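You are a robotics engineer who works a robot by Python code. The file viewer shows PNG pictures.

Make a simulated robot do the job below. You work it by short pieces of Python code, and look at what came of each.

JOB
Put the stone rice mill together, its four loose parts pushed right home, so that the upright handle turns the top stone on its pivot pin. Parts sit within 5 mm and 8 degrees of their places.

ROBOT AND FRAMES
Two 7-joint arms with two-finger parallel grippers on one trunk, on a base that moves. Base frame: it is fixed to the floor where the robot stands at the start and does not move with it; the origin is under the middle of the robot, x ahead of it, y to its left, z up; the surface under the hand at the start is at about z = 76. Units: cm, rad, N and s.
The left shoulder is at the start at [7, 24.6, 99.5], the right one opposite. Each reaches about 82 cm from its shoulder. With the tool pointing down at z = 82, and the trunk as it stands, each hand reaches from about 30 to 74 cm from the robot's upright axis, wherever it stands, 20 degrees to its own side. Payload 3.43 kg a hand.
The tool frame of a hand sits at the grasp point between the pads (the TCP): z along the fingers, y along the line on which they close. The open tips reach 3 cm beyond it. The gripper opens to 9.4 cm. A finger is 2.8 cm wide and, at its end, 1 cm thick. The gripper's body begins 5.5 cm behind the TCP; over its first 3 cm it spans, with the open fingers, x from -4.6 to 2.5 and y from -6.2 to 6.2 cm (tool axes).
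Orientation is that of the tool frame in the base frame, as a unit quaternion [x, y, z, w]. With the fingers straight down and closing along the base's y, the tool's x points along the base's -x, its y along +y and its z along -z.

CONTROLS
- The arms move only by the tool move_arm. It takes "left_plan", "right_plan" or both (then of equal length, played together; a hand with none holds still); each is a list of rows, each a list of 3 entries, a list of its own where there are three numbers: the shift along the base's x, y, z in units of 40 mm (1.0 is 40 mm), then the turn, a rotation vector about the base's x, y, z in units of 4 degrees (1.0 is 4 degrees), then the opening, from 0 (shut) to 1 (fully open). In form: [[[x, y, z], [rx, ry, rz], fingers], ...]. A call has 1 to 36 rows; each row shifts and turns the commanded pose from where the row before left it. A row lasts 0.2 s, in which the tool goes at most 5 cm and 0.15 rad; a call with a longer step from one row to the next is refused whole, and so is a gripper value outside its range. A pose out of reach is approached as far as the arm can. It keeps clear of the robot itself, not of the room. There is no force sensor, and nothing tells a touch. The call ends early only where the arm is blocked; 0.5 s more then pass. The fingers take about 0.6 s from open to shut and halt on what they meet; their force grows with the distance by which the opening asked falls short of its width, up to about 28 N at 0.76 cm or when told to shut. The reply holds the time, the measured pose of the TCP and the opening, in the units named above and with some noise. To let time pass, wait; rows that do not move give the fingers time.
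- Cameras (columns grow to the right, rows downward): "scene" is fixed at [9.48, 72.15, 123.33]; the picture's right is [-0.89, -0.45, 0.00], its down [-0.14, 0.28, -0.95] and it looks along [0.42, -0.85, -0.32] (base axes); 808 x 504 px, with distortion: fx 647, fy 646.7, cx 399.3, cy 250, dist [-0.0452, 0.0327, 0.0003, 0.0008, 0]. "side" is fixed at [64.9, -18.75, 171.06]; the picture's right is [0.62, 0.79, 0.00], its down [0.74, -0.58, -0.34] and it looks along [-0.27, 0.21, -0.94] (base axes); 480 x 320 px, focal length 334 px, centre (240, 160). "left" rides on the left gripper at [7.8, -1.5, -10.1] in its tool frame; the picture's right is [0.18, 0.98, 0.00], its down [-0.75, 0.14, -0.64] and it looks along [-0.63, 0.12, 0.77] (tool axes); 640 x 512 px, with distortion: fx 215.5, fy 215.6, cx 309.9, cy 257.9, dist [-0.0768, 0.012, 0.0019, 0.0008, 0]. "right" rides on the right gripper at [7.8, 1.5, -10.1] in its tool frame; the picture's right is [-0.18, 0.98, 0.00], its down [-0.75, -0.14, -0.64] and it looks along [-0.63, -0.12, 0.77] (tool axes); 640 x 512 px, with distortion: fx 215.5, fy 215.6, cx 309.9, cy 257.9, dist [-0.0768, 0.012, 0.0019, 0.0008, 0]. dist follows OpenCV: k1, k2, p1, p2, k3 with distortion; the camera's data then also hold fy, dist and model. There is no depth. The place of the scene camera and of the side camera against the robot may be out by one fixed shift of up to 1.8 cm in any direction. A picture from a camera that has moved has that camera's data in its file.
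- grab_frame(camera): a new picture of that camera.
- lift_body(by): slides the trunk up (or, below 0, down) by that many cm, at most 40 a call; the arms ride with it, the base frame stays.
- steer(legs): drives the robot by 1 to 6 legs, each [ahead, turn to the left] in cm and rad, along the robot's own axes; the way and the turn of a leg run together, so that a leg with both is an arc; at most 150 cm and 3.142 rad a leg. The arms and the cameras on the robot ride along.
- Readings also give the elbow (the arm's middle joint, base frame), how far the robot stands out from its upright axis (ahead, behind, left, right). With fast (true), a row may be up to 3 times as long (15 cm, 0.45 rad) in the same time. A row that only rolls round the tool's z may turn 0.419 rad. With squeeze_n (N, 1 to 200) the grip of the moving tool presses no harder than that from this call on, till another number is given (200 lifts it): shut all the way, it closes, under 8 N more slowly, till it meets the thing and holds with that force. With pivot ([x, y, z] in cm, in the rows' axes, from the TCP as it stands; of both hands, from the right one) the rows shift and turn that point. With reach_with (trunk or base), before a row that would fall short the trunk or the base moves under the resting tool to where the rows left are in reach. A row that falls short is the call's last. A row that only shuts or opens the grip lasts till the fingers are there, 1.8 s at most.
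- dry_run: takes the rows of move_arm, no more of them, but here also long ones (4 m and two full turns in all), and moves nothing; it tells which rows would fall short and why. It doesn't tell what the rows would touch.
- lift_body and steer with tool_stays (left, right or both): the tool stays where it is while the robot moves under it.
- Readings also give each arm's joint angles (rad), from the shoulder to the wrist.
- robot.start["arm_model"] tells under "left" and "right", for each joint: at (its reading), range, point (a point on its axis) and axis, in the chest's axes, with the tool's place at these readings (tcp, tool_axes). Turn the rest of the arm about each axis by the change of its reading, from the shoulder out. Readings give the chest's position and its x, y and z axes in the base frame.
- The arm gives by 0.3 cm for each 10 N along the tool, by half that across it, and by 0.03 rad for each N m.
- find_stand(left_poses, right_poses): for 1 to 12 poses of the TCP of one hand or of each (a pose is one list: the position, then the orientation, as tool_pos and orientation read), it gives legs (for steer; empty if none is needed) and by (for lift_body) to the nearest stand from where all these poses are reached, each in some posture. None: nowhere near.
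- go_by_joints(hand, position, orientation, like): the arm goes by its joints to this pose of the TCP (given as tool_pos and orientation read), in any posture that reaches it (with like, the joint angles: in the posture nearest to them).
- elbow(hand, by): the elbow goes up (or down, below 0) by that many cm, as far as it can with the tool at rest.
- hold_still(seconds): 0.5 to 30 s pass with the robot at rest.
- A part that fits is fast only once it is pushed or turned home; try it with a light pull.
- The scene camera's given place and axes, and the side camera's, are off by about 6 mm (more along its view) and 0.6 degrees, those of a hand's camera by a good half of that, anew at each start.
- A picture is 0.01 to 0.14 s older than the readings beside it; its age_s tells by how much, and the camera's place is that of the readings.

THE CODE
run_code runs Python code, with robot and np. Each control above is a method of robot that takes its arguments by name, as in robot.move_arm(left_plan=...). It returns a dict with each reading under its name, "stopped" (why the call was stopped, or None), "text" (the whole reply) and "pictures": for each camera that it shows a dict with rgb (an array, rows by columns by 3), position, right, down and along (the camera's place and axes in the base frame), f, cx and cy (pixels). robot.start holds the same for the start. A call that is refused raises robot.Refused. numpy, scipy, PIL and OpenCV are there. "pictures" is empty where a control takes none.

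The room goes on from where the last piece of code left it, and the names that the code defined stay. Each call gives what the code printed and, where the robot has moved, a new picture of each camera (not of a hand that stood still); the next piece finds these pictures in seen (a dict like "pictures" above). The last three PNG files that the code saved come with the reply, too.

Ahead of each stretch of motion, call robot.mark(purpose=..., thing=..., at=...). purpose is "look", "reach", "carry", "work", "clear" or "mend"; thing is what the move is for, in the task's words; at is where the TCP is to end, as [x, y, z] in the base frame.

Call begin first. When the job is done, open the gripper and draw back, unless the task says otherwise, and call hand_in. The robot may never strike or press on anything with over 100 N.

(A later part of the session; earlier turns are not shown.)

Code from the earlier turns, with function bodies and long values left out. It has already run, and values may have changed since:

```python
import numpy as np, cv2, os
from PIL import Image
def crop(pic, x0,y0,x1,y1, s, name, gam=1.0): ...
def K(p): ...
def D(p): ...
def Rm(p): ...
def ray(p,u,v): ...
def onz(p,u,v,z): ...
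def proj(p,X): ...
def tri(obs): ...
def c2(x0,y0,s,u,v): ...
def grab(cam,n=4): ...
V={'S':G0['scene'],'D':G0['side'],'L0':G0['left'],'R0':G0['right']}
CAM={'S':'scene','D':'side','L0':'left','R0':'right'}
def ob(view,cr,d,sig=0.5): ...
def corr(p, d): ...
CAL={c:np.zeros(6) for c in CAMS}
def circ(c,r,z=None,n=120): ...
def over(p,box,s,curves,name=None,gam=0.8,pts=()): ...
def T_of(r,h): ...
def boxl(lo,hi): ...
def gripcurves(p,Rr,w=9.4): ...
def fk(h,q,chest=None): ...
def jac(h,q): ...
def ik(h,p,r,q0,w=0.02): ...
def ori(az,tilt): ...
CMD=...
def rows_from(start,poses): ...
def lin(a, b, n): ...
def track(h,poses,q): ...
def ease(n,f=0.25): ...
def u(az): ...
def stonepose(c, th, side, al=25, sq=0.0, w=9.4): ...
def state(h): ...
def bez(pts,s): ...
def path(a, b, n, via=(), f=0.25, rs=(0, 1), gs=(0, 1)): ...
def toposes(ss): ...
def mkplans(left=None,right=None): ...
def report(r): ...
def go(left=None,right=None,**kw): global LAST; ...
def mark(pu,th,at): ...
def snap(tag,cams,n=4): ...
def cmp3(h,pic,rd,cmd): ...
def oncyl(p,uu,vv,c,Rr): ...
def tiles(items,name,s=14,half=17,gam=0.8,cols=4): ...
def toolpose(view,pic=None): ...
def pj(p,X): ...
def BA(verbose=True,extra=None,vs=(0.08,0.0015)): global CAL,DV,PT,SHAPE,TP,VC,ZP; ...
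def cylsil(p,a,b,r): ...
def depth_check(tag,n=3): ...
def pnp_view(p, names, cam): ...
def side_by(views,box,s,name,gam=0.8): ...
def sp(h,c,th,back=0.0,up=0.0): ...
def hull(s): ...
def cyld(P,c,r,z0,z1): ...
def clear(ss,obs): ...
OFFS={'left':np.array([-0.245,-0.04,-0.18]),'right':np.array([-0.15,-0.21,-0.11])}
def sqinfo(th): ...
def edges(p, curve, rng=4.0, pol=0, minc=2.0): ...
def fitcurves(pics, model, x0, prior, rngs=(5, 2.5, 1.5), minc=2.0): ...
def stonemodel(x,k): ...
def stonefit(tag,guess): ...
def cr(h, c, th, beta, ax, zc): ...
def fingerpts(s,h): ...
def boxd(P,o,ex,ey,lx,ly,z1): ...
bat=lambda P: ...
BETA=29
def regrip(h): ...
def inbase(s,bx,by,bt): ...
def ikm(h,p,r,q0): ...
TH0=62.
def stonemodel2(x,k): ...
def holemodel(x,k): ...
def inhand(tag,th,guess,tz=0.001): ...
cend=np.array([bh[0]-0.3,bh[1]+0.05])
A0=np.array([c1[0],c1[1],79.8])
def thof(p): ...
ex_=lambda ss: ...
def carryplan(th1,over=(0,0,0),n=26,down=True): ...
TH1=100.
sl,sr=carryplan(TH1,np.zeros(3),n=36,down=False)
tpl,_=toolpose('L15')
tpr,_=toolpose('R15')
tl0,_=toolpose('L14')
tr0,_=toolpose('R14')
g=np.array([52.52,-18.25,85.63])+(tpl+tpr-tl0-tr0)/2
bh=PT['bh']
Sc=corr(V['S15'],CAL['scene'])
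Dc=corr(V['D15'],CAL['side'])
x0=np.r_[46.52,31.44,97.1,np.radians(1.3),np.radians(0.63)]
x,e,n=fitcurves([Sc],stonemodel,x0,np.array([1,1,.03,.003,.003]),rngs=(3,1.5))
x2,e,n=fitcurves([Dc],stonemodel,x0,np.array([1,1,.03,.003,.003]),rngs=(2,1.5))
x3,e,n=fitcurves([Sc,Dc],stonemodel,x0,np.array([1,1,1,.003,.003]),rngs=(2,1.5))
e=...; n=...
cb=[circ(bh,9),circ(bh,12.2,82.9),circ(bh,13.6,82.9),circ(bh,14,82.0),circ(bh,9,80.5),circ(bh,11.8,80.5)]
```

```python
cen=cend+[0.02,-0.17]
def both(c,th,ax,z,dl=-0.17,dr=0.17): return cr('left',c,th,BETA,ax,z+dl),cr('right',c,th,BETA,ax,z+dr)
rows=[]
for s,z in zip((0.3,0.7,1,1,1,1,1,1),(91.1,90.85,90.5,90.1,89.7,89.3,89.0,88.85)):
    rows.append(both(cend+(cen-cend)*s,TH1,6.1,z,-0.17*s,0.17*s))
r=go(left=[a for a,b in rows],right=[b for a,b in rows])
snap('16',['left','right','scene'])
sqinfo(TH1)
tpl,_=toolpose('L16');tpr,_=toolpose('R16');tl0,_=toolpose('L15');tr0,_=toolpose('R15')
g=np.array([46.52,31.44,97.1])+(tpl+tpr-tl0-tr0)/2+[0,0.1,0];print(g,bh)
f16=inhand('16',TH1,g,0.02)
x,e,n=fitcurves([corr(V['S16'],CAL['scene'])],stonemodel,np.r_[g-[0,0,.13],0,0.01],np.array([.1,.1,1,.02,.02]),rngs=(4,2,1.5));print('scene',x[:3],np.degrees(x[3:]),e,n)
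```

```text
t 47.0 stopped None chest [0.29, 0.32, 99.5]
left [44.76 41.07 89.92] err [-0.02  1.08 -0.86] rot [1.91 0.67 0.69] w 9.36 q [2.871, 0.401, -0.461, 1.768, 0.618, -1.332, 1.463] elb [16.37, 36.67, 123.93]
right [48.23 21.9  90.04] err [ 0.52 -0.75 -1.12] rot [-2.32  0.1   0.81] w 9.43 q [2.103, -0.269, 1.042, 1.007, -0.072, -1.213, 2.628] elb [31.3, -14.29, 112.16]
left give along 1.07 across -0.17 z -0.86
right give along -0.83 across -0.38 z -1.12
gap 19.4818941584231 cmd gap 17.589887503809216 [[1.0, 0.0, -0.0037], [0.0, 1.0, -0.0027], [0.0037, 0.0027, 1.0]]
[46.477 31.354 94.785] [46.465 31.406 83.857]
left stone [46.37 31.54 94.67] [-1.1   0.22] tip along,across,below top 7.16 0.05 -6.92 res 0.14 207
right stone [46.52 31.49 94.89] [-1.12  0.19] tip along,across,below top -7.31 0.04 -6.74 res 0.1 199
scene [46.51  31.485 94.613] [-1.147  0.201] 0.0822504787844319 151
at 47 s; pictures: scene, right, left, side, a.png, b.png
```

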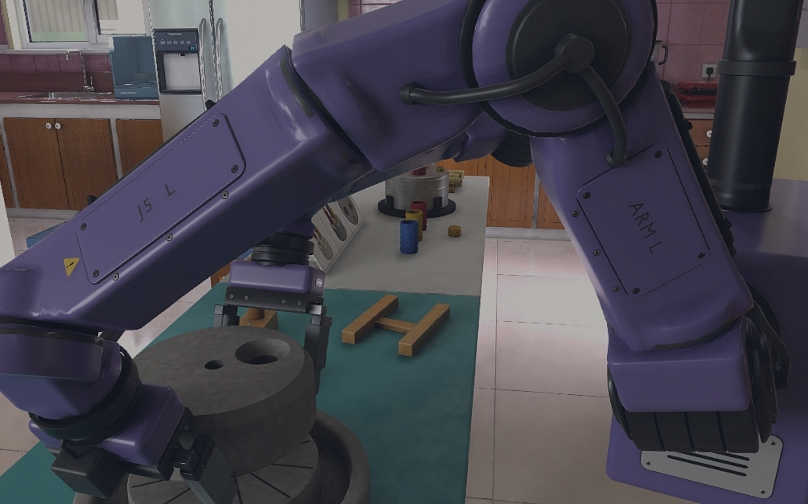

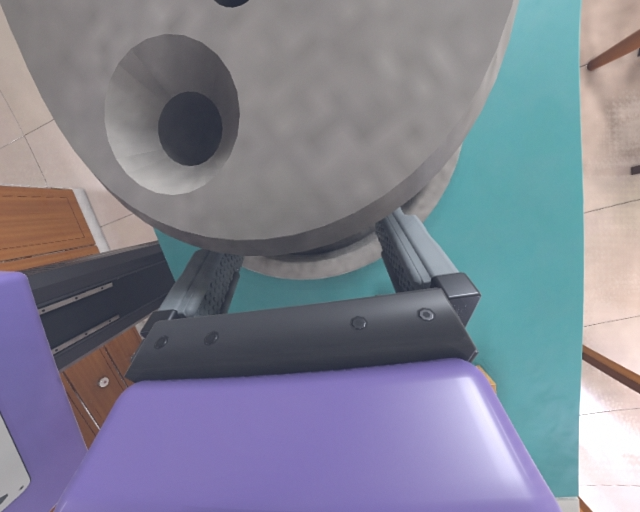

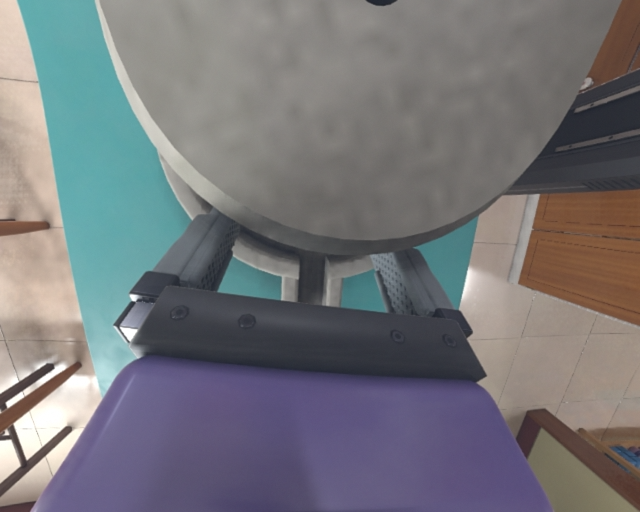

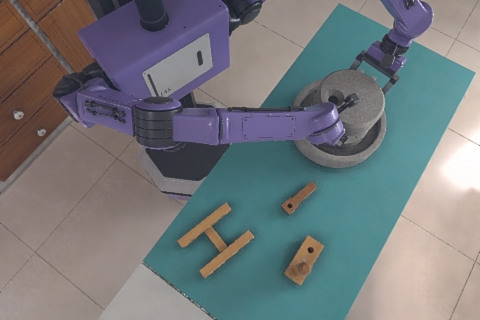

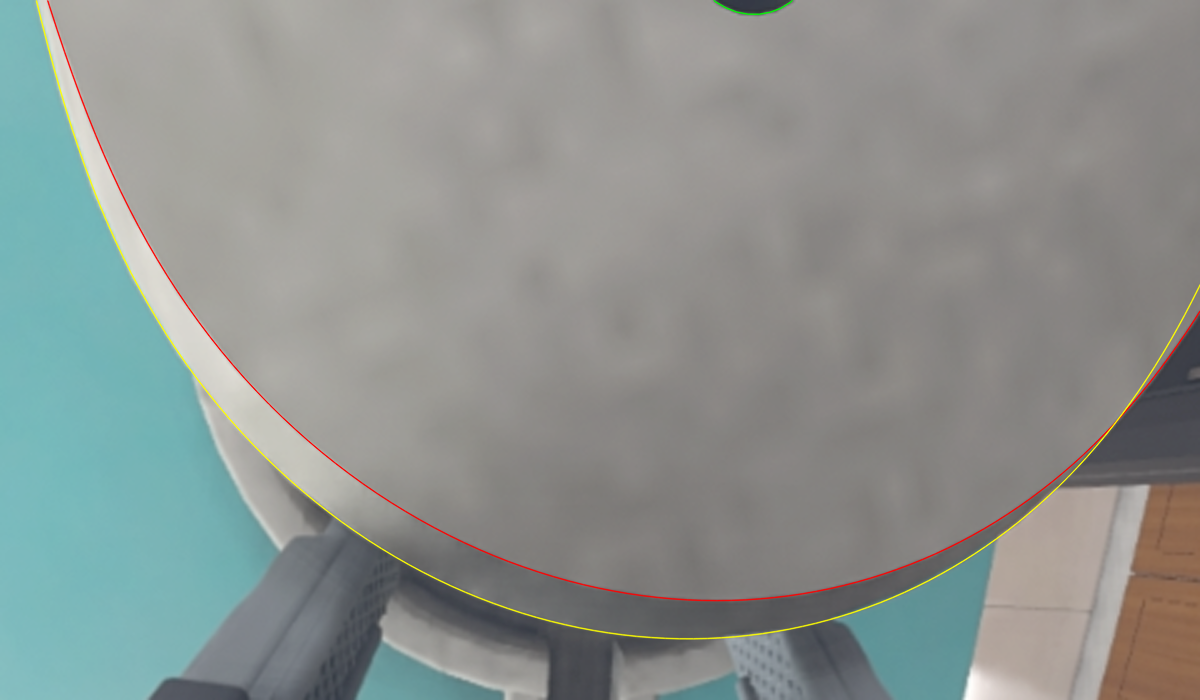

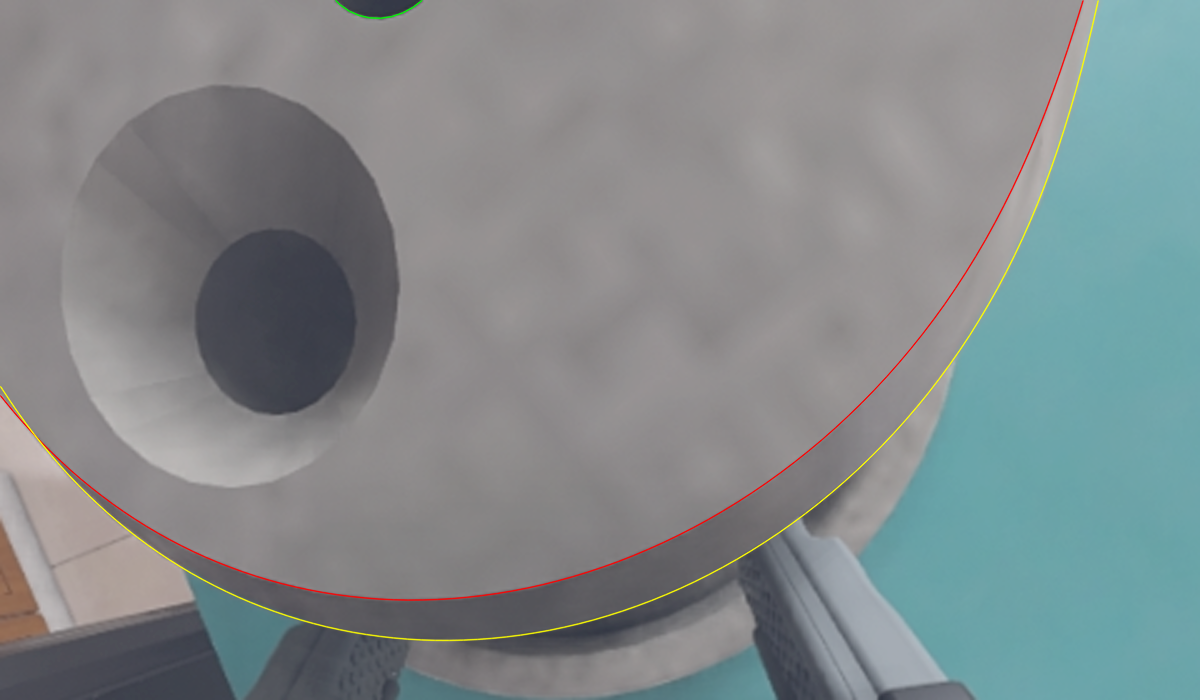

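```python
zs=[88.7,88.35,87.85,87.3,86.75,86.2,85.7,85.35,85.1,85.0]
rows=[both(cen,TH1,6.1,z,-0.17+0.14*min(1,(i+1)/3),0.17-0.14*min(1,(i+1)/3)) for i,z in enumerate(zs)]
r=go(left=[a for a,b in rows],right=[b for a,b in rows])
snap('17',['left','right','scene'])
sqinfo(TH1)
tpl,_=toolpose('L17');tpr,_=toolpose('R17');tl0,_=toolpose('L16');tr0,_=toolpose('R16')
g=np.array([46.46,31.45,94.78])+(tpl+tpr-tl0-tr0)/2;print(g,bh)
f17=inhand('17',TH1,g,0.02)
x,e,n=fitcurves([corr(V['S17'],CAL['scene'])],stonemodel,np.r_[g-[0,0,.13],0,0.0],np.array([.1,.1,1,.02,.02]),rngs=(4,2,1.5));print('scene',x[:3],np.degrees(x[3:]),e,n)
crop(V['S17'],150,350,390,504,5,'c.png',.55)
```

```text
t 49.3 stopped None chest [0.28, 0.09, 99.68]
left [44.76 41.13 86.28] err [-0.02  1.14 -0.79] rot [1.62 0.4  0.41] w 9.37 q [2.806, 0.44, -0.454, 1.787, 0.593, -1.232, 1.377] elb [18.25, 37.97, 122.74]
right [48.15 21.85 86.37] err [ 0.44 -0.8  -0.8 ] rot [-1.89 -0.03  0.51] w 9.43 q [2.063, -0.276, 0.997, 1.051, -0.105, -1.103, 2.58] elb [31.61, -14.37, 111.02]
left give along 1.13 across -0.18 z -0.79
right give along -0.86 across -0.29 z -0.8
gap 19.575969963197227 cmd gap 17.5860495001019 [[1.0, 0.0, -0.0032], [0.0, 1.0, -0.0024], [0.0032, 0.0024, 1.0]]
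[46.357 31.523 91.057] [46.465 31.406 83.857]
left stone [46.29 31.61 91.02] [-0.59  0.15] tip along,across,below top 7.21 -0.02 -6.85 res 0.14 209
right stone [46.37 31.48 91.1 ] [-0.68  0.08] tip along,across,below top -7.26 0.06 -6.8 res 0.11 188
scene [46.45  31.451 90.906] [-0.803  0.046] 0.07011585072490062 163
at 49 s; pictures: scene, right, left, side, a.png, b.png, c.png
```

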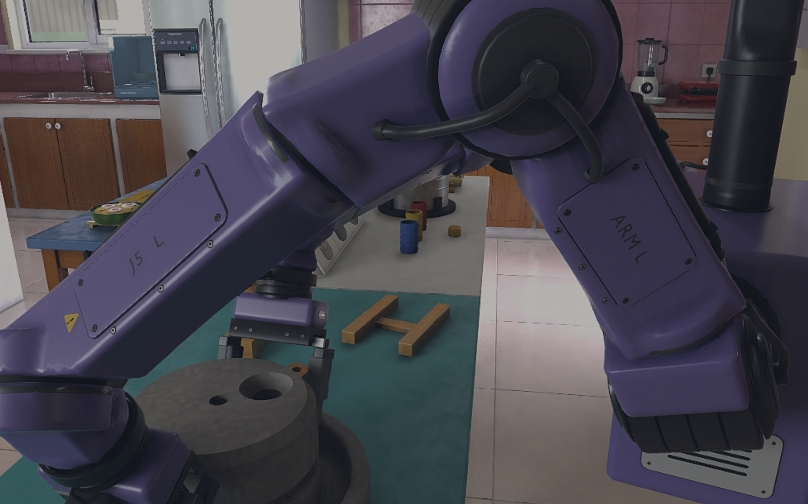

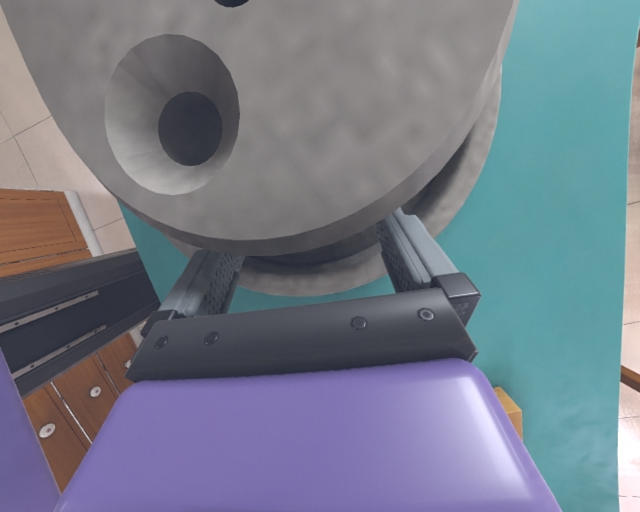

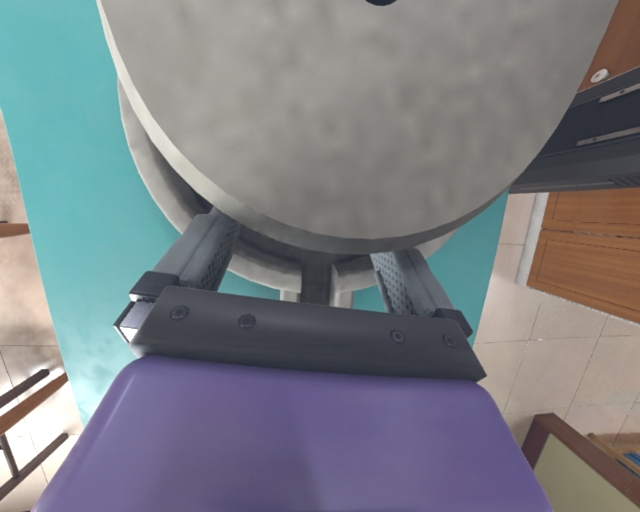

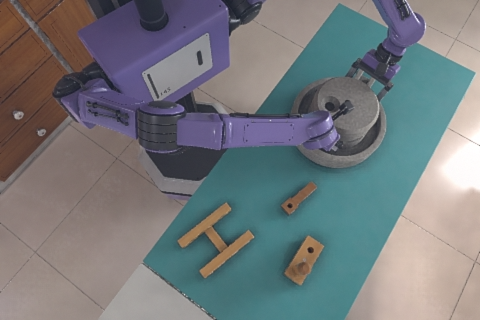

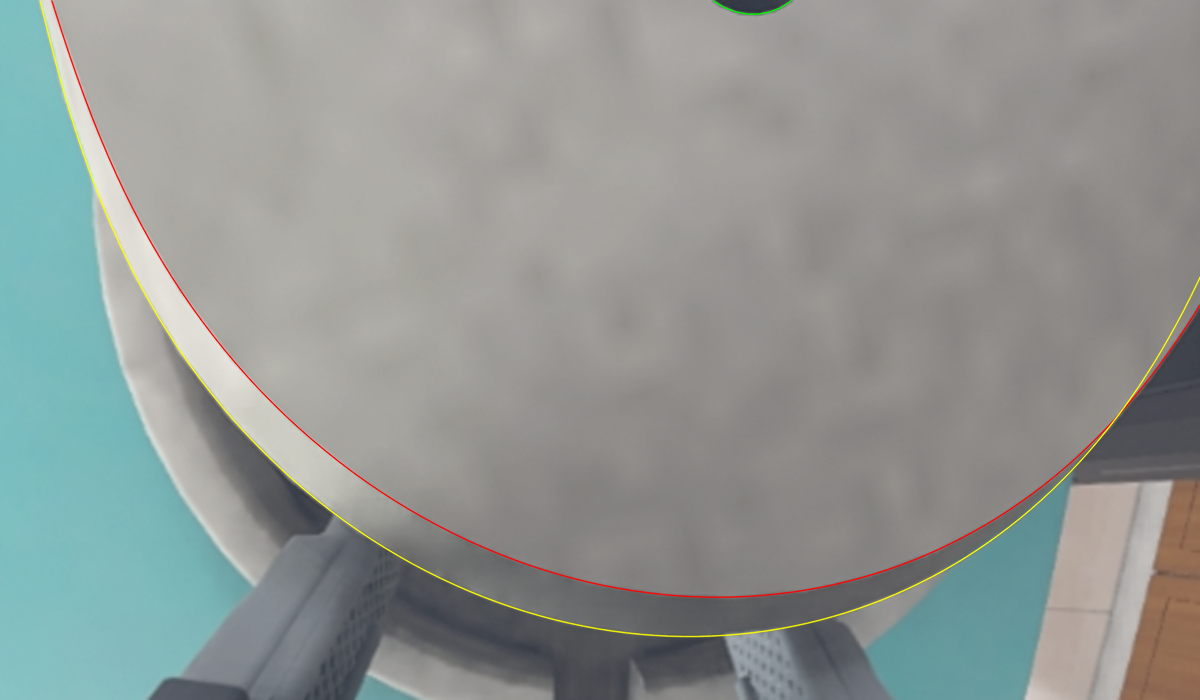

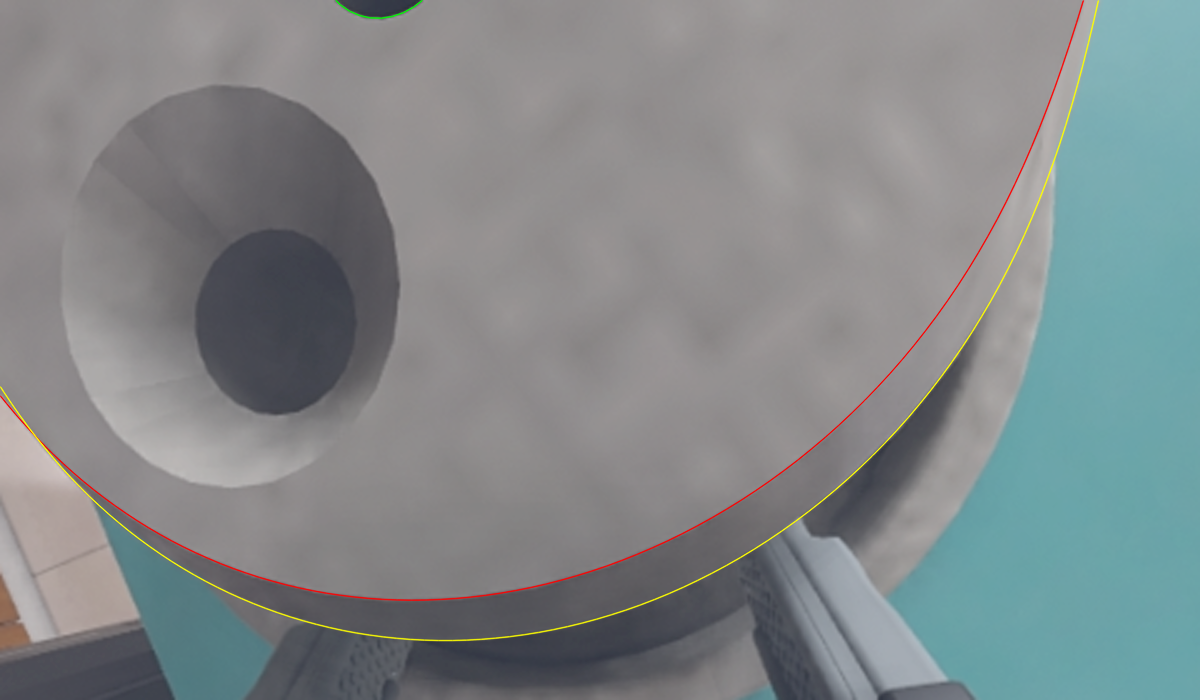

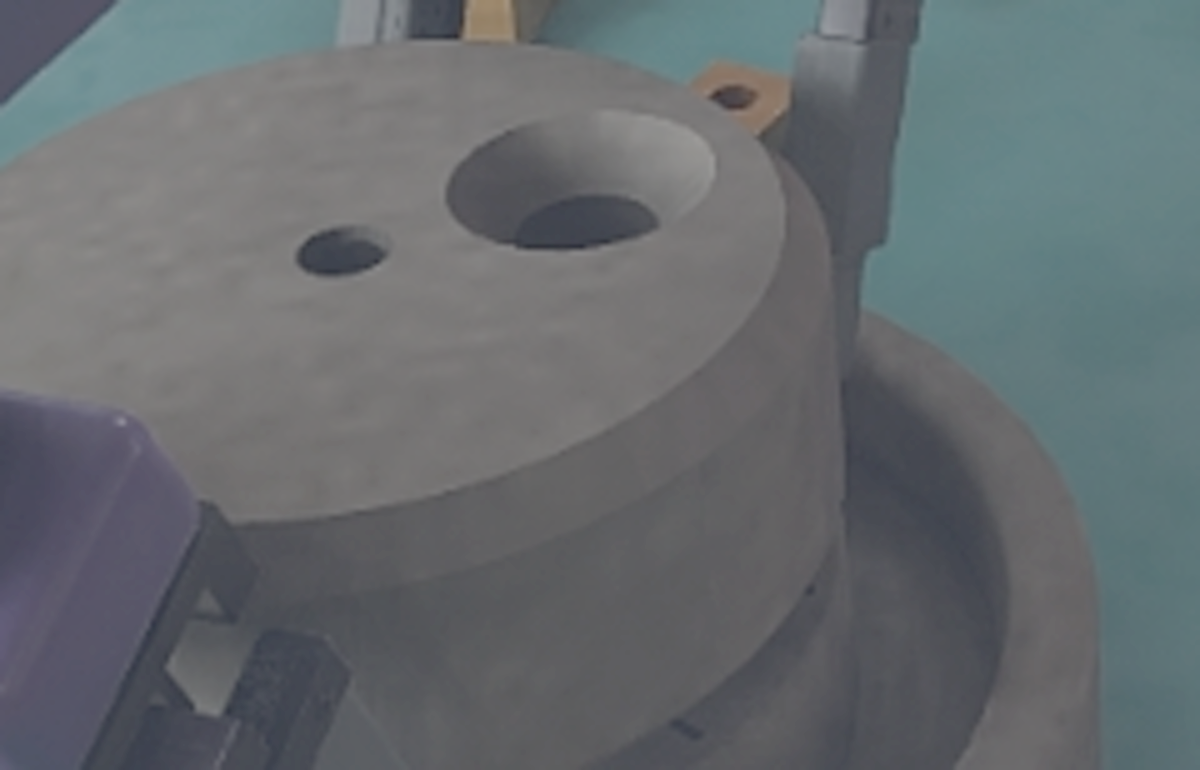

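```python
axs=[6.3,6.5,6.68,6.82,6.94,7.05,7.16,7.27,7.38,7.5,7.62,7.76,7.9]
zs=[84.85,84.7,84.6,84.55,84.5,84.45,84.4,84.35,84.3,84.27,84.25,84.25,84.3]
ctrue=np.array([46.46,31.42])
rows=[both(cen+(ctrue-cen)*min(1,(i+1)/10),TH1,a_,z,0,0) for i,(a_,z) in enumerate(zip(axs,zs))]
r=go(left=[a for a,b in rows],right=[b for a,b in rows])
snap('18',['left','right','scene'])
sqinfo(TH1)
g=np.array([46.46,31.42,89.95])
f18=inhand('18',TH1,g,0.02)
x,e,n=fitcurves([corr(V['S18'],CAL['scene'])],stonemodel,np.r_[g,0,0.0],np.array([.1,.1,1,.02,.02]),rngs=(4,2,1.5));print('scene',x[:3],np.degrees(x[3:]),e,n)
crop(V['S18'],150,350,390,504,5,'c.png',.55)
```

```text
t 52.7 stopped None chest [-0.04, 0.07, 99.5]
left [44.59 41.95 86.26] err [-0.18  0.05 -0.14] rot [-0.14  0.25  0.08] w 9.22 q [2.787, 0.483, -0.459, 1.744, 0.604, -1.272, 1.37] elb [18.28, 39.14, 122.12]
right [48.3  20.89 86.42] err [-0.02 -0.13 -0.02] rot [ 0.04  0.02 -0.02] w 9.42 q [2.059, -0.234, 0.993, 1.094, -0.106, -1.052, 2.543] elb [32.24, -15.78, 110.96]
left give along 0.08 across 0.17 z -0.14
right give along -0.12 across 0.05 z -0.02
gap 21.384884848883335 cmd gap 21.185720784477684 [[1.0, 0.0001, -0.0002], [-0.0001, 1.0, -0.0002], [0.0002, 0.0002, 1.0]]
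left stone [46.34 31.56 89.87] [0.1  0.04] tip along,across,below top 8.04 0.08 -5.73 res 0.13 222
right stone [46.46 31.39 90.09] [-0.16 -0.04] tip along,across,below top -8.08 0.01 -5.58 res 0.12 203
scene [46.552 31.408 89.802] [-0.168 -0.044] 0.07470469243167832 166
at 53 s; pictures: scene, right, left, side, a.png, b.png, c.png
```

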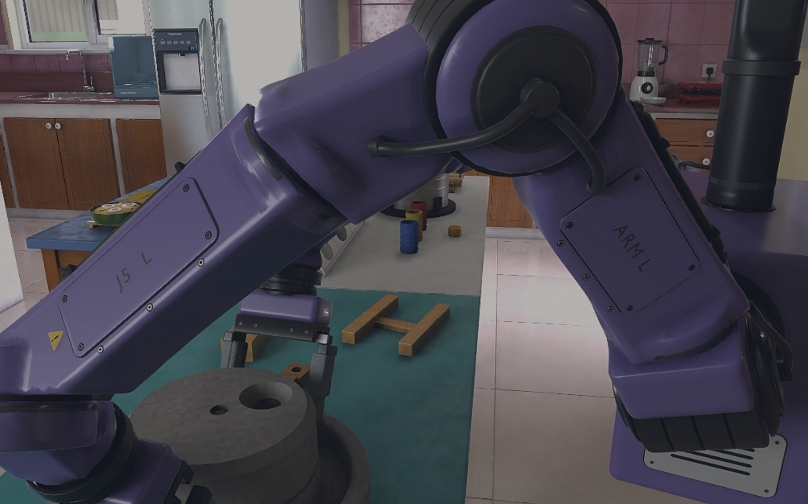

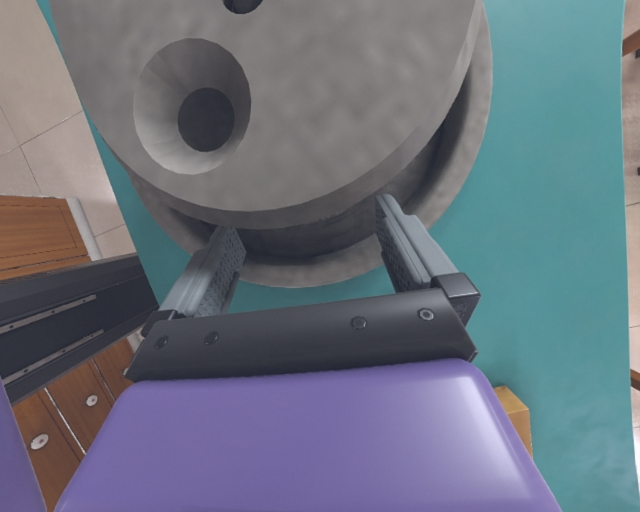

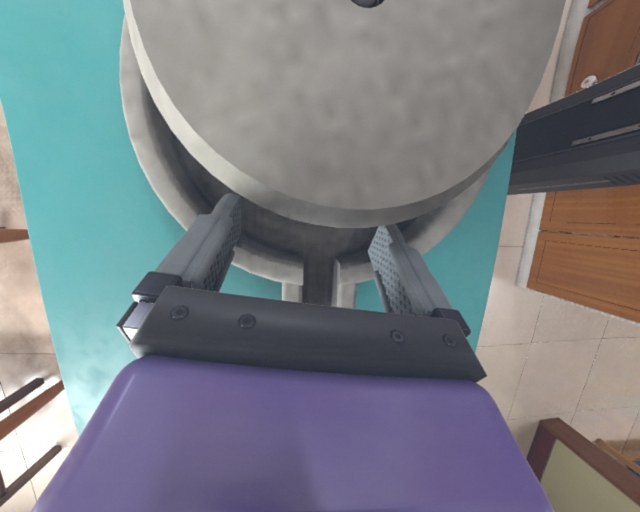

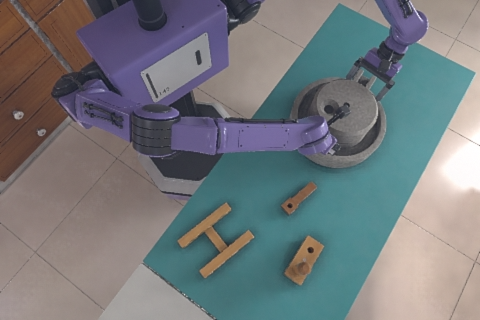

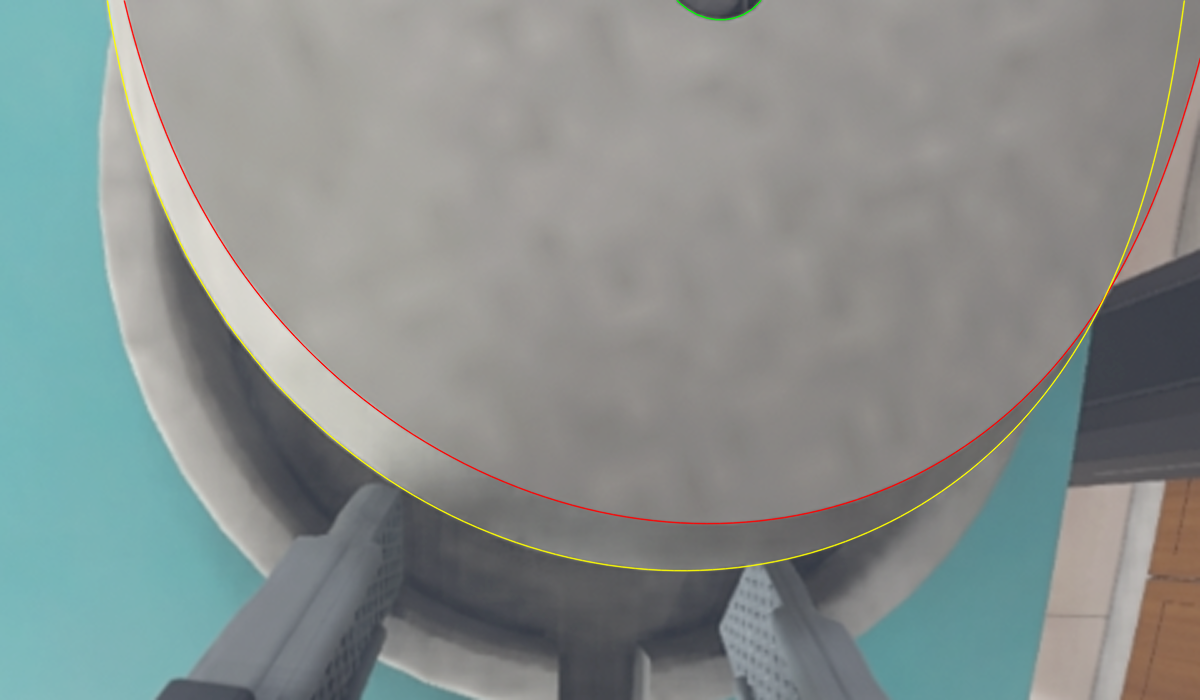

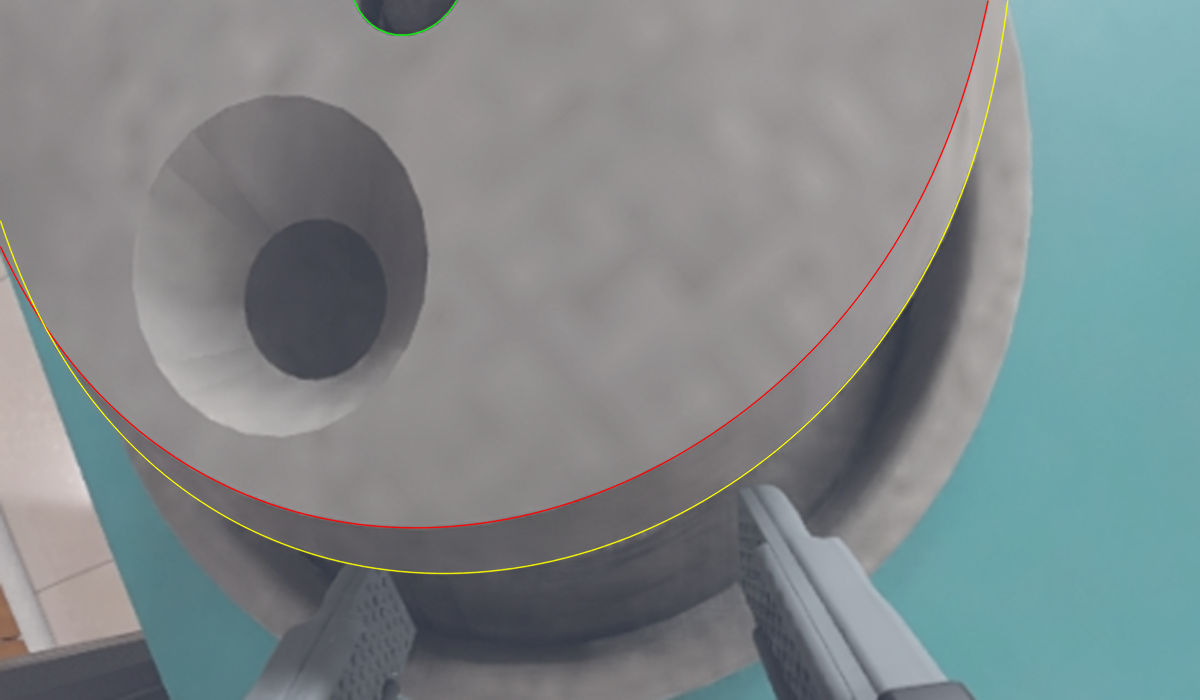

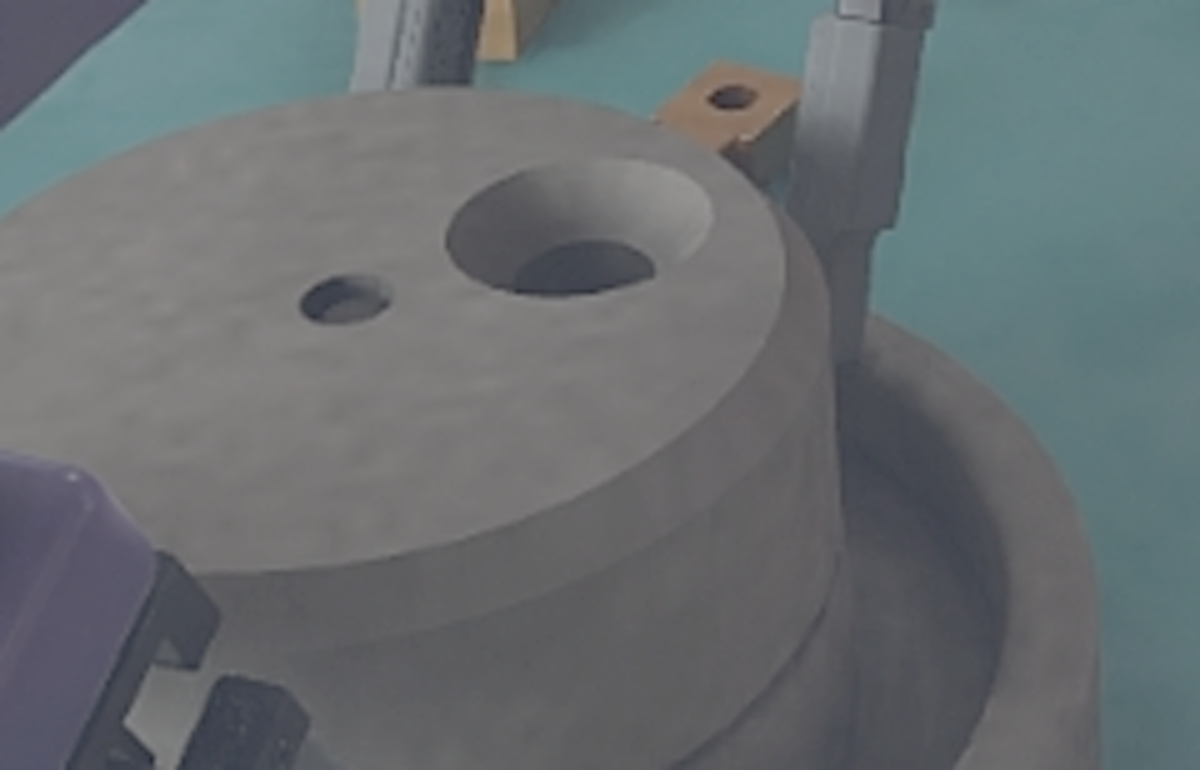

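```python
def stonemodel3(x,k):
    c=x[:3];f=c-u(x[3])*x[4]
    return [circ(c,8.2,n=240),circ(c,9.0,c[2]-1,240),circ(c,0.89,n=40),circ(f,2.48,n=80)]
for nm,cam in(('R18','right'),('S18','scene'),('R12','right'),('R9','right'),('L9','left'),('L1','left')):
    x0=[46.46,31.42,89.9,59.5,4.75] if nm[1:]=='18' else ([52.26,-18.25,84.15,21.5,4.75] if nm=='R12' else [51.8,-18.33,84.13,21.5,4.75])
    x,e,n=fitcurves([corr(V[nm],CAL[cam])],stonemodel3,np.array(x0),np.array([.3,.3,.2,5,.2]),rngs=(6,3,1.5) if cam!='scene' else (3,1.5));print(nm,x,round(e,2),n)
for n in['a1','a2','a3','a4','ah']: print(n,PT[n])
def armmodel(c,az,z,Ls=9.8,ws=1.15,wh=1.7,hb=1.9,hf=1.8):
    e=u(az);f=u(az+90);o=np.array([c[0],c[1],z])
    pts=[(-hb,wh),(hf,wh),(hf,ws),(Ls,ws),(Ls,-ws),(hf,-ws),(hf,-wh),(-hb,-wh),(-hb,wh)]
    return np.array([o+e*a+f*b for a,b in pts])
ah=PT['ah']
am=[armmodel(ah,93.3,77.75),armmodel(ah,93.3,75.95),circ(ah,0.65)]
a_=over(VC['L4'],(195,0,260,105),8,am);b_=over(corr(V['L5'],CAL['left']),(185,0,250,105),8,am)
Image.fromarray(np.hstack([a_,b_])).save('a.png')
over(VC['S'],(245,355,325,405),14,am,'b.png',.6)
```

```text
R18 [46.456 31.391 90.097 60.495  4.826] 0.13 219
S18 [46.459 31.523 89.891 60.003  4.819] 0.12 333
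R12 [ 52.247 -18.26   84.198  21.373   4.621] 0.15 179
R9 [ 51.818 -18.333  84.228  22.043   4.613] 0.1 428
L9 [ 51.73  -18.385  84.002  21.885   4.61 ] 0.11 423
L1 [ 51.767 -18.251  84.087  22.408   4.63 ] 0.11 375
a1 [55.811  1.881 77.741]
a2 [59.256  1.971 77.74 ]
a3 [55.717 13.437 77.741]
a4 [57.928 13.726 77.741]
ah [57.367  3.815 77.745]
at 53 s; pictures: a.png, b.png
```

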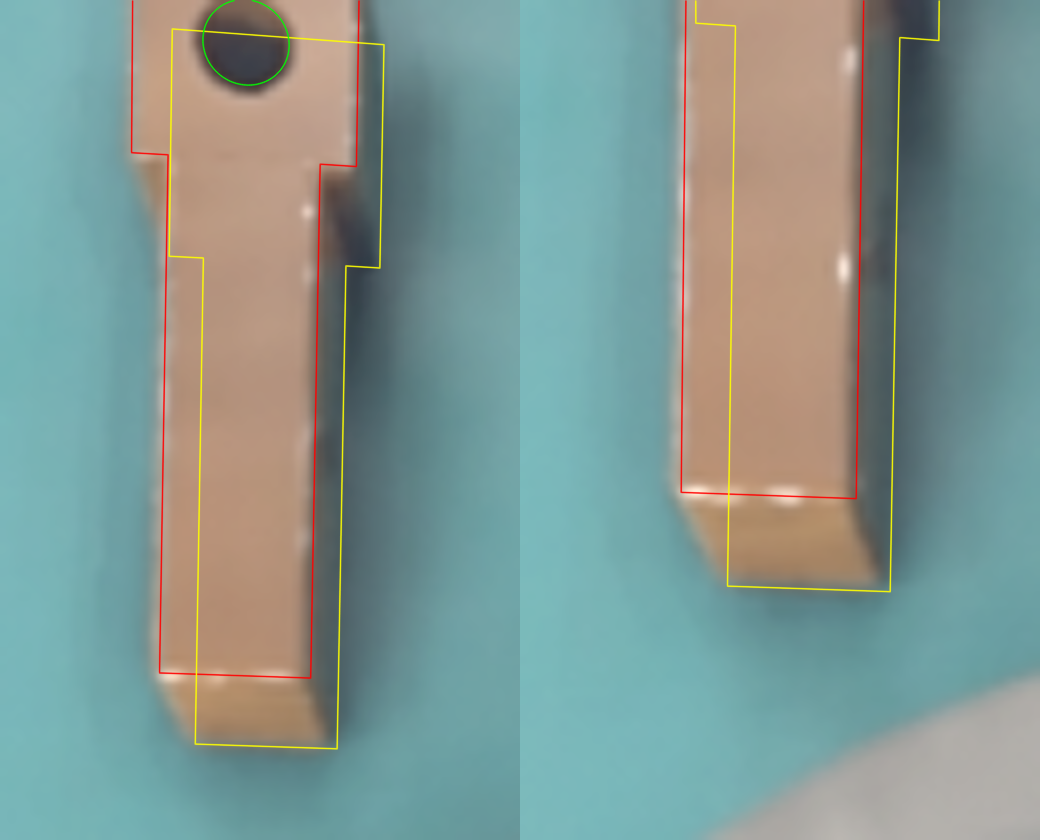

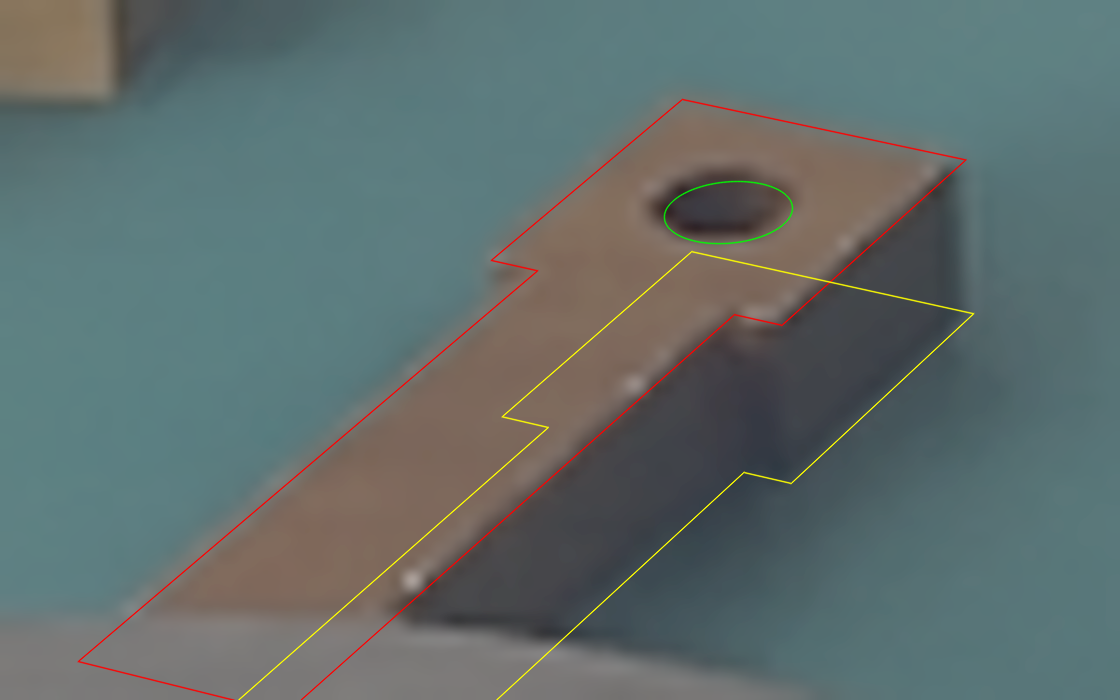

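```python
TAU=30.;AAZ=93.3
GP=np.array([0.55,0,2.25])   # tool point that is to lie on the arm's axis under the hole
def armpose(hole_axis_pt,az,off=None):
    return (np.array(hole_axis_pt)-ori(az,TAU).apply(GP)-(OFFS['left'] if off is None else off),az,TAU)
gpos=armpose([ah[0],ah[1],76.85],AAZ)
print('grasp',gpos,'lowest corner',(gpos[0]+OFFS['left']+ori(AAZ,TAU).apply([1.4,0,3]))-[ah[0],ah[1],0],(gpos[0]+OFFS['left']+ori(AAZ,TAU).apply([-1.4,0,3]))-[ah[0],ah[1],0])
a=state('left');b=state('right')
hov=(gpos[0]+[-8,-1.5,14],AAZ,TAU,0.6)
sl=path(a,hov,24,via=[a[0]+u(100)*4+[0,0,10],a[0]+[2,-6,16],np.array([49,12,98])],f=0.2,rs=(0.2,1),gs=(0.2,1))
park=(np.array([36,-30,98.]),-80,-29,1.0)
sr=path(b,park,24,via=[b[0]-u(100)*4+[0,0,8],np.array([43,-8,97])],f=0.2)
obs2=dict(stone=(bh,9,80,89.9),mill=(bh,14,76,83.0),handle=(PT['hant'],1.5,76,89.4))
for h,ss in(('left',sl),('right',sr)):
    print(h,{k:[round(float(cyld(np.r_[hull(s),fingerpts(s,h)],*o)),1) for s in ss[:12]] for k,o in obs2.items() if k!='handle'})
print('hands apart',[round(float(np.linalg.norm(hull(p)[:,None]-hull(q)[None],axis=2).min()),0) for p,q in zip(sl,sr)])
print(robot.dry_run(**mkplans(left=sl,right=sr))['text'])
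# the later poses, as seen from a base 8 cm ahead
sh8=lambda s:(s[0]-[8,0,0],*s[1:])
ins0=armpose(np.r_[bh[:2],86.85]+u(60.3)*19.6,60.3-180);ins1=armpose(np.r_[bh[:2],86.85]+u(60.3)*13,60.3-180)
seq=[sl[8],sl[16],hov]+[sh8((*gpos,0.4))]
seq+=[sh8(s) for s in path((*gpos,0.4),(*ins0,0.4),14,via=[gpos[0]+[0,0,20],ins0[0]+[8,0,14]])]+[sh8((*ins1,0.4))]
print(robot.dry_run(left_plan=rows_from(CMD['left'],toposes(seq)),right_plan=rows_from(CMD['right'],toposes([sr[8],sr[16]]+[park]*(len(seq)-2))))['text'])
o=track('left',toposes(seq),np.array(LAST['left_joint angles']))
for i in(3,10,17,18): print(o[i][0].round(2),round(o[i][1],2),fk('left',o[i][0])[2][3].round(0))
```

```text
grasp (array([57.546,  3.265, 79.246]), 93.3, 30.0) lowest corner [ 0.021 -0.361 75.775] [-0.119  2.06  77.175]
left {'stone': [0.2, 0.5, 0.7, 0.8, 0.9, 1.8, 2.9, 3.9, 4.5, 4.9, 5.1, 5.2], 'mill': [0.2, 0.9, 2.3, 4.1, 6.4, 8.4, 9.8, 10.8, 11.4, 11.8, 12.0, 12.1]}
right {'stone': [0.3, 0.7, 1.5, 2.8, 4.7, 7.0, 9.5, 12.1, 14.7, 17.4, 20.0, 22.7], 'mill': [0.2, 0.9, 2.0, 3.3, 5.0, 7.1, 9.0, 11.0, 13.3, 15.6, 18.0, 20.4]}
hands apart [14.0, 14.0, 16.0, 17.0, 19.0, 20.0, 20.0, 20.0, 19.0, 18.0, 18.0, 18.0, 18.0, 18.0, 18.0, 19.0, 18.0, 17.0, 17.0, 17.0, 16.0, 16.0, 16.0, 16.0]
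left hand would fall short: row 22, 23 (row 22: the arm would meet the robot's body; short by 1.1 cm and 0.035 rad; the last pose is in reach with the trunk moved by 25.0 cm; with reach_with the robot looks for a place from which the rows are in reach)
left hand would fall short: row 3, 4, 5 (row 3: the arm would meet the robot's body; short by 1.9 cm and 0.052 rad; another posture of the arm reaches the last pose; with reach_with the robot looks for a place from which the rows are in reach)
[ 2.27 -0.4   0.49  1.31 -0.1  -1.56  2.99] 0.0 [ 29.  12. 114.]
[ 2.67  0.99  0.73  2.03 -0.99 -1.25  0.97] 0.0 [ 17.  48. 114.]
[ 2.11  1.12  0.93  1.05  0.02 -2.39 -1.27] 0.0 [ 21.  50. 105.]
[ 2.21  1.28  0.95  1.42 -0.1  -2.27 -1.11] 0.0 [ 17.  52. 104.]
at 53 s; pictures: scene, side
```

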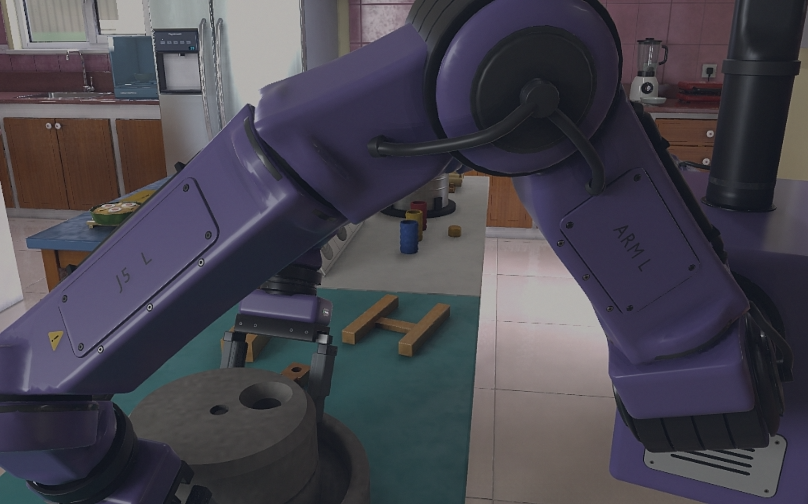

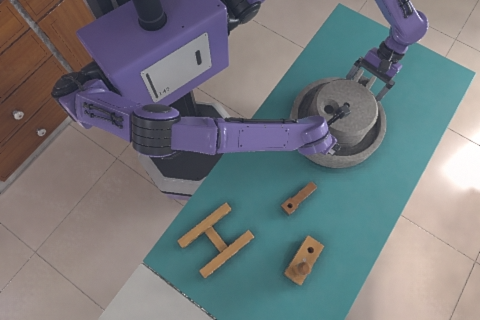

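```python
def gp_for(tau):
    t=np.radians(tau);fw=np.array([-np.cos(t),0,np.sin(t)]);up=np.array([-np.sin(t),0,-np.cos(t)])
    return np.array([1.4,0,3.0])+fw*(1.4-0.8*tau/30)+up*0.7
def armpose(pt,az,tau,off=None):
    return (np.array(pt)-ori(az,tau).apply(gp_for(tau))-(OFFS['left'] if off is None else off),az,tau)
a=state('left');b=state('right')
def trial(bx,bt,tau,by=0):
    T=lambda s:inbase(s,bx,by,bt)
    g=(*armpose([ah[0],ah[1],76.85],AAZ,tau),0.5)
    i0=(*armpose(np.r_[bh[:2],86.85]+u(60.3)*19.6,60.3-180,tau),0.5);i1=(*armpose(np.r_[bh[:2],86.85]+u(60.3)*13,60.3-180,tau),0.5)
    hv=T((g[0]+[0,-1,10],*g[1:]))
    seq=path(a,hv,12,via=[a[0]+[0,3,14]],f=0.01)+[T((g[0]+[0,0,5],*g[1:])),T(g)]
    seq+=[T(s) for s in path(g,i0,18,via=[g[0]+[0,0,20],i0[0]+[8,0,14]],f=0.01)]+[T(i1)]
    rs=path(b,park,10,via=[b[0]+[0,-4,8]],f=0.01);rs+=[park]*(len(seq)-10)
    t=robot.dry_run(left_plan=rows_from(CMD['left'],toposes(seq)),right_plan=rows_from(CMD['right'],toposes(rs)))['text']
    o=track('left',toposes(seq),np.array(LAST['left_joint angles']))
    print((bx,bt,tau),t[:120],'| pick',o[13][0].round(2),'ins',o[-2][0].round(2))
for bx,bt in[(0,0),(5,0),(0,-12),(0,-20),(0,-30),(5,-15)]:
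    for tau in(15,22,30): trial(bx,bt,tau)
```

```text
(0, 0, 15) every row is in reach | pick [ 2.16 -0.4   0.26  1.04  0.16 -1.43  2.62] ins [ 1.99  0.88  1.    0.79 -0.24 -2.18 -1.46]
(0, 0, 22) every row is in reach | pick [ 2.08 -0.4   0.33  0.94  0.04 -1.6   2.78] ins [ 1.85  0.78  1.14  0.52 -0.05 -2.44 -1.38]
(0, 0, 30) left hand would fall short: row 12, 13, 31, 32 (row 12: the arm would meet the robot's body; short by 0.9 cm and 0.017 r | pick [ 1.96 -0.4   0.44  0.79 -0.1  -1.85  2.95] ins [ 1.73  0.64  1.33  0.19  0.2  -2.85 -1.16]
(5, 0, 15) every row is in reach | pick [ 2.34 -0.4   0.34  1.34  0.13 -1.27  2.62] ins [ 2.19  1.09  0.9   1.15 -0.32 -2.12 -1.37]
(5, 0, 22) every row is in reach | pick [ 2.27 -0.4   0.4   1.25  0.01 -1.44  2.79] ins [ 2.08  1.05  0.98  1.01 -0.15 -2.27 -1.34]
(5, 0, 30) left hand would fall short: row 12, 13, 14 (row 12: the arm would meet the robot's body; short by 1.9 cm and 0.052 rad;  | pick [ 2.17 -0.4   0.47  1.15 -0.09 -1.65  2.97] ins [ 1.95  0.98  1.06  0.81  0.1  -2.5  -1.26]
(0, -12, 15) every row is in reach | pick [ 2.33 -0.4  -0.02  1.39  0.41 -1.22  2.39] ins [ 2.57  1.19  0.39  1.08 -0.27 -2.09 -1.48]
(0, -12, 22) every row is in reach | pick [ 2.28 -0.4   0.02  1.32  0.29 -1.34  2.56] ins [ 2.38  1.16  0.52  0.91 -0.07 -2.25 -1.46]
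(0, -12, 30) every row is in reach | pick [ 2.21 -0.4   0.06  1.22  0.18 -1.5   2.73] ins [ 2.14  1.09  0.67  0.67  0.23 -2.51 -1.37]
(0, -20, 15) every row is in reach | pick [ 2.39 -0.4  -0.18  1.58  0.54 -1.13  2.25] ins [ 2.96  0.91 -0.54  1.18  0.09 -1.79 -1.88]
(0, -20, 22) every row is in reach | pick [ 2.35 -0.4  -0.14  1.52  0.41 -1.22  2.42] ins [ 2.79  0.91 -0.52  1.02  0.35 -1.96 -1.9 ]
(0, -20, 30) every row is in reach | pick [ 2.3  -0.4  -0.1   1.43  0.29 -1.36  2.6 ] ins [ 2.57  0.94 -0.47  0.82  0.68 -2.24 -1.82]
(0, -30, 15) every row is in reach | pick [ 2.44 -0.34 -0.33  1.79  0.58 -1.03  2.13] ins [ 2.97  0.75 -1.08  1.23  0.45 -1.69 -2.23]
(0, -30, 22) every row is in reach | pick [ 2.39 -0.39 -0.34  1.73  0.53 -1.12  2.25] ins [ 2.96  0.85 -1.04  1.08  0.54 -1.92 -2.11]
(0, -30, 30) every row is in reach | pick [ 2.34 -0.4  -0.31  1.66  0.41 -1.22  2.43] ins [ 2.86  0.97 -0.99  0.89  0.76 -2.21 -1.97]
(5, -15, 15) every row is in reach | pick [ 2.5  -0.4   0.04  1.69  0.38 -1.07  2.38] ins [ 2.89  1.7   0.64  1.38 -0.28 -2.81 -0.76]
(5, -15, 22) every row is in reach | pick [ 2.46 -0.4   0.08  1.62  0.26 -1.19  2.56] ins [ 2.85  1.61  0.58  1.25 -0.16 -2.75 -0.87]
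(5, -15, 30) every row is in reach | pick [ 2.4  -0.4   0.13  1.53  0.15 -1.35  2.74] ins [ 2.71  1.49  0.54  1.09  0.04 -2.71 -0.98]
at 53 s; pictures: scene, side
```

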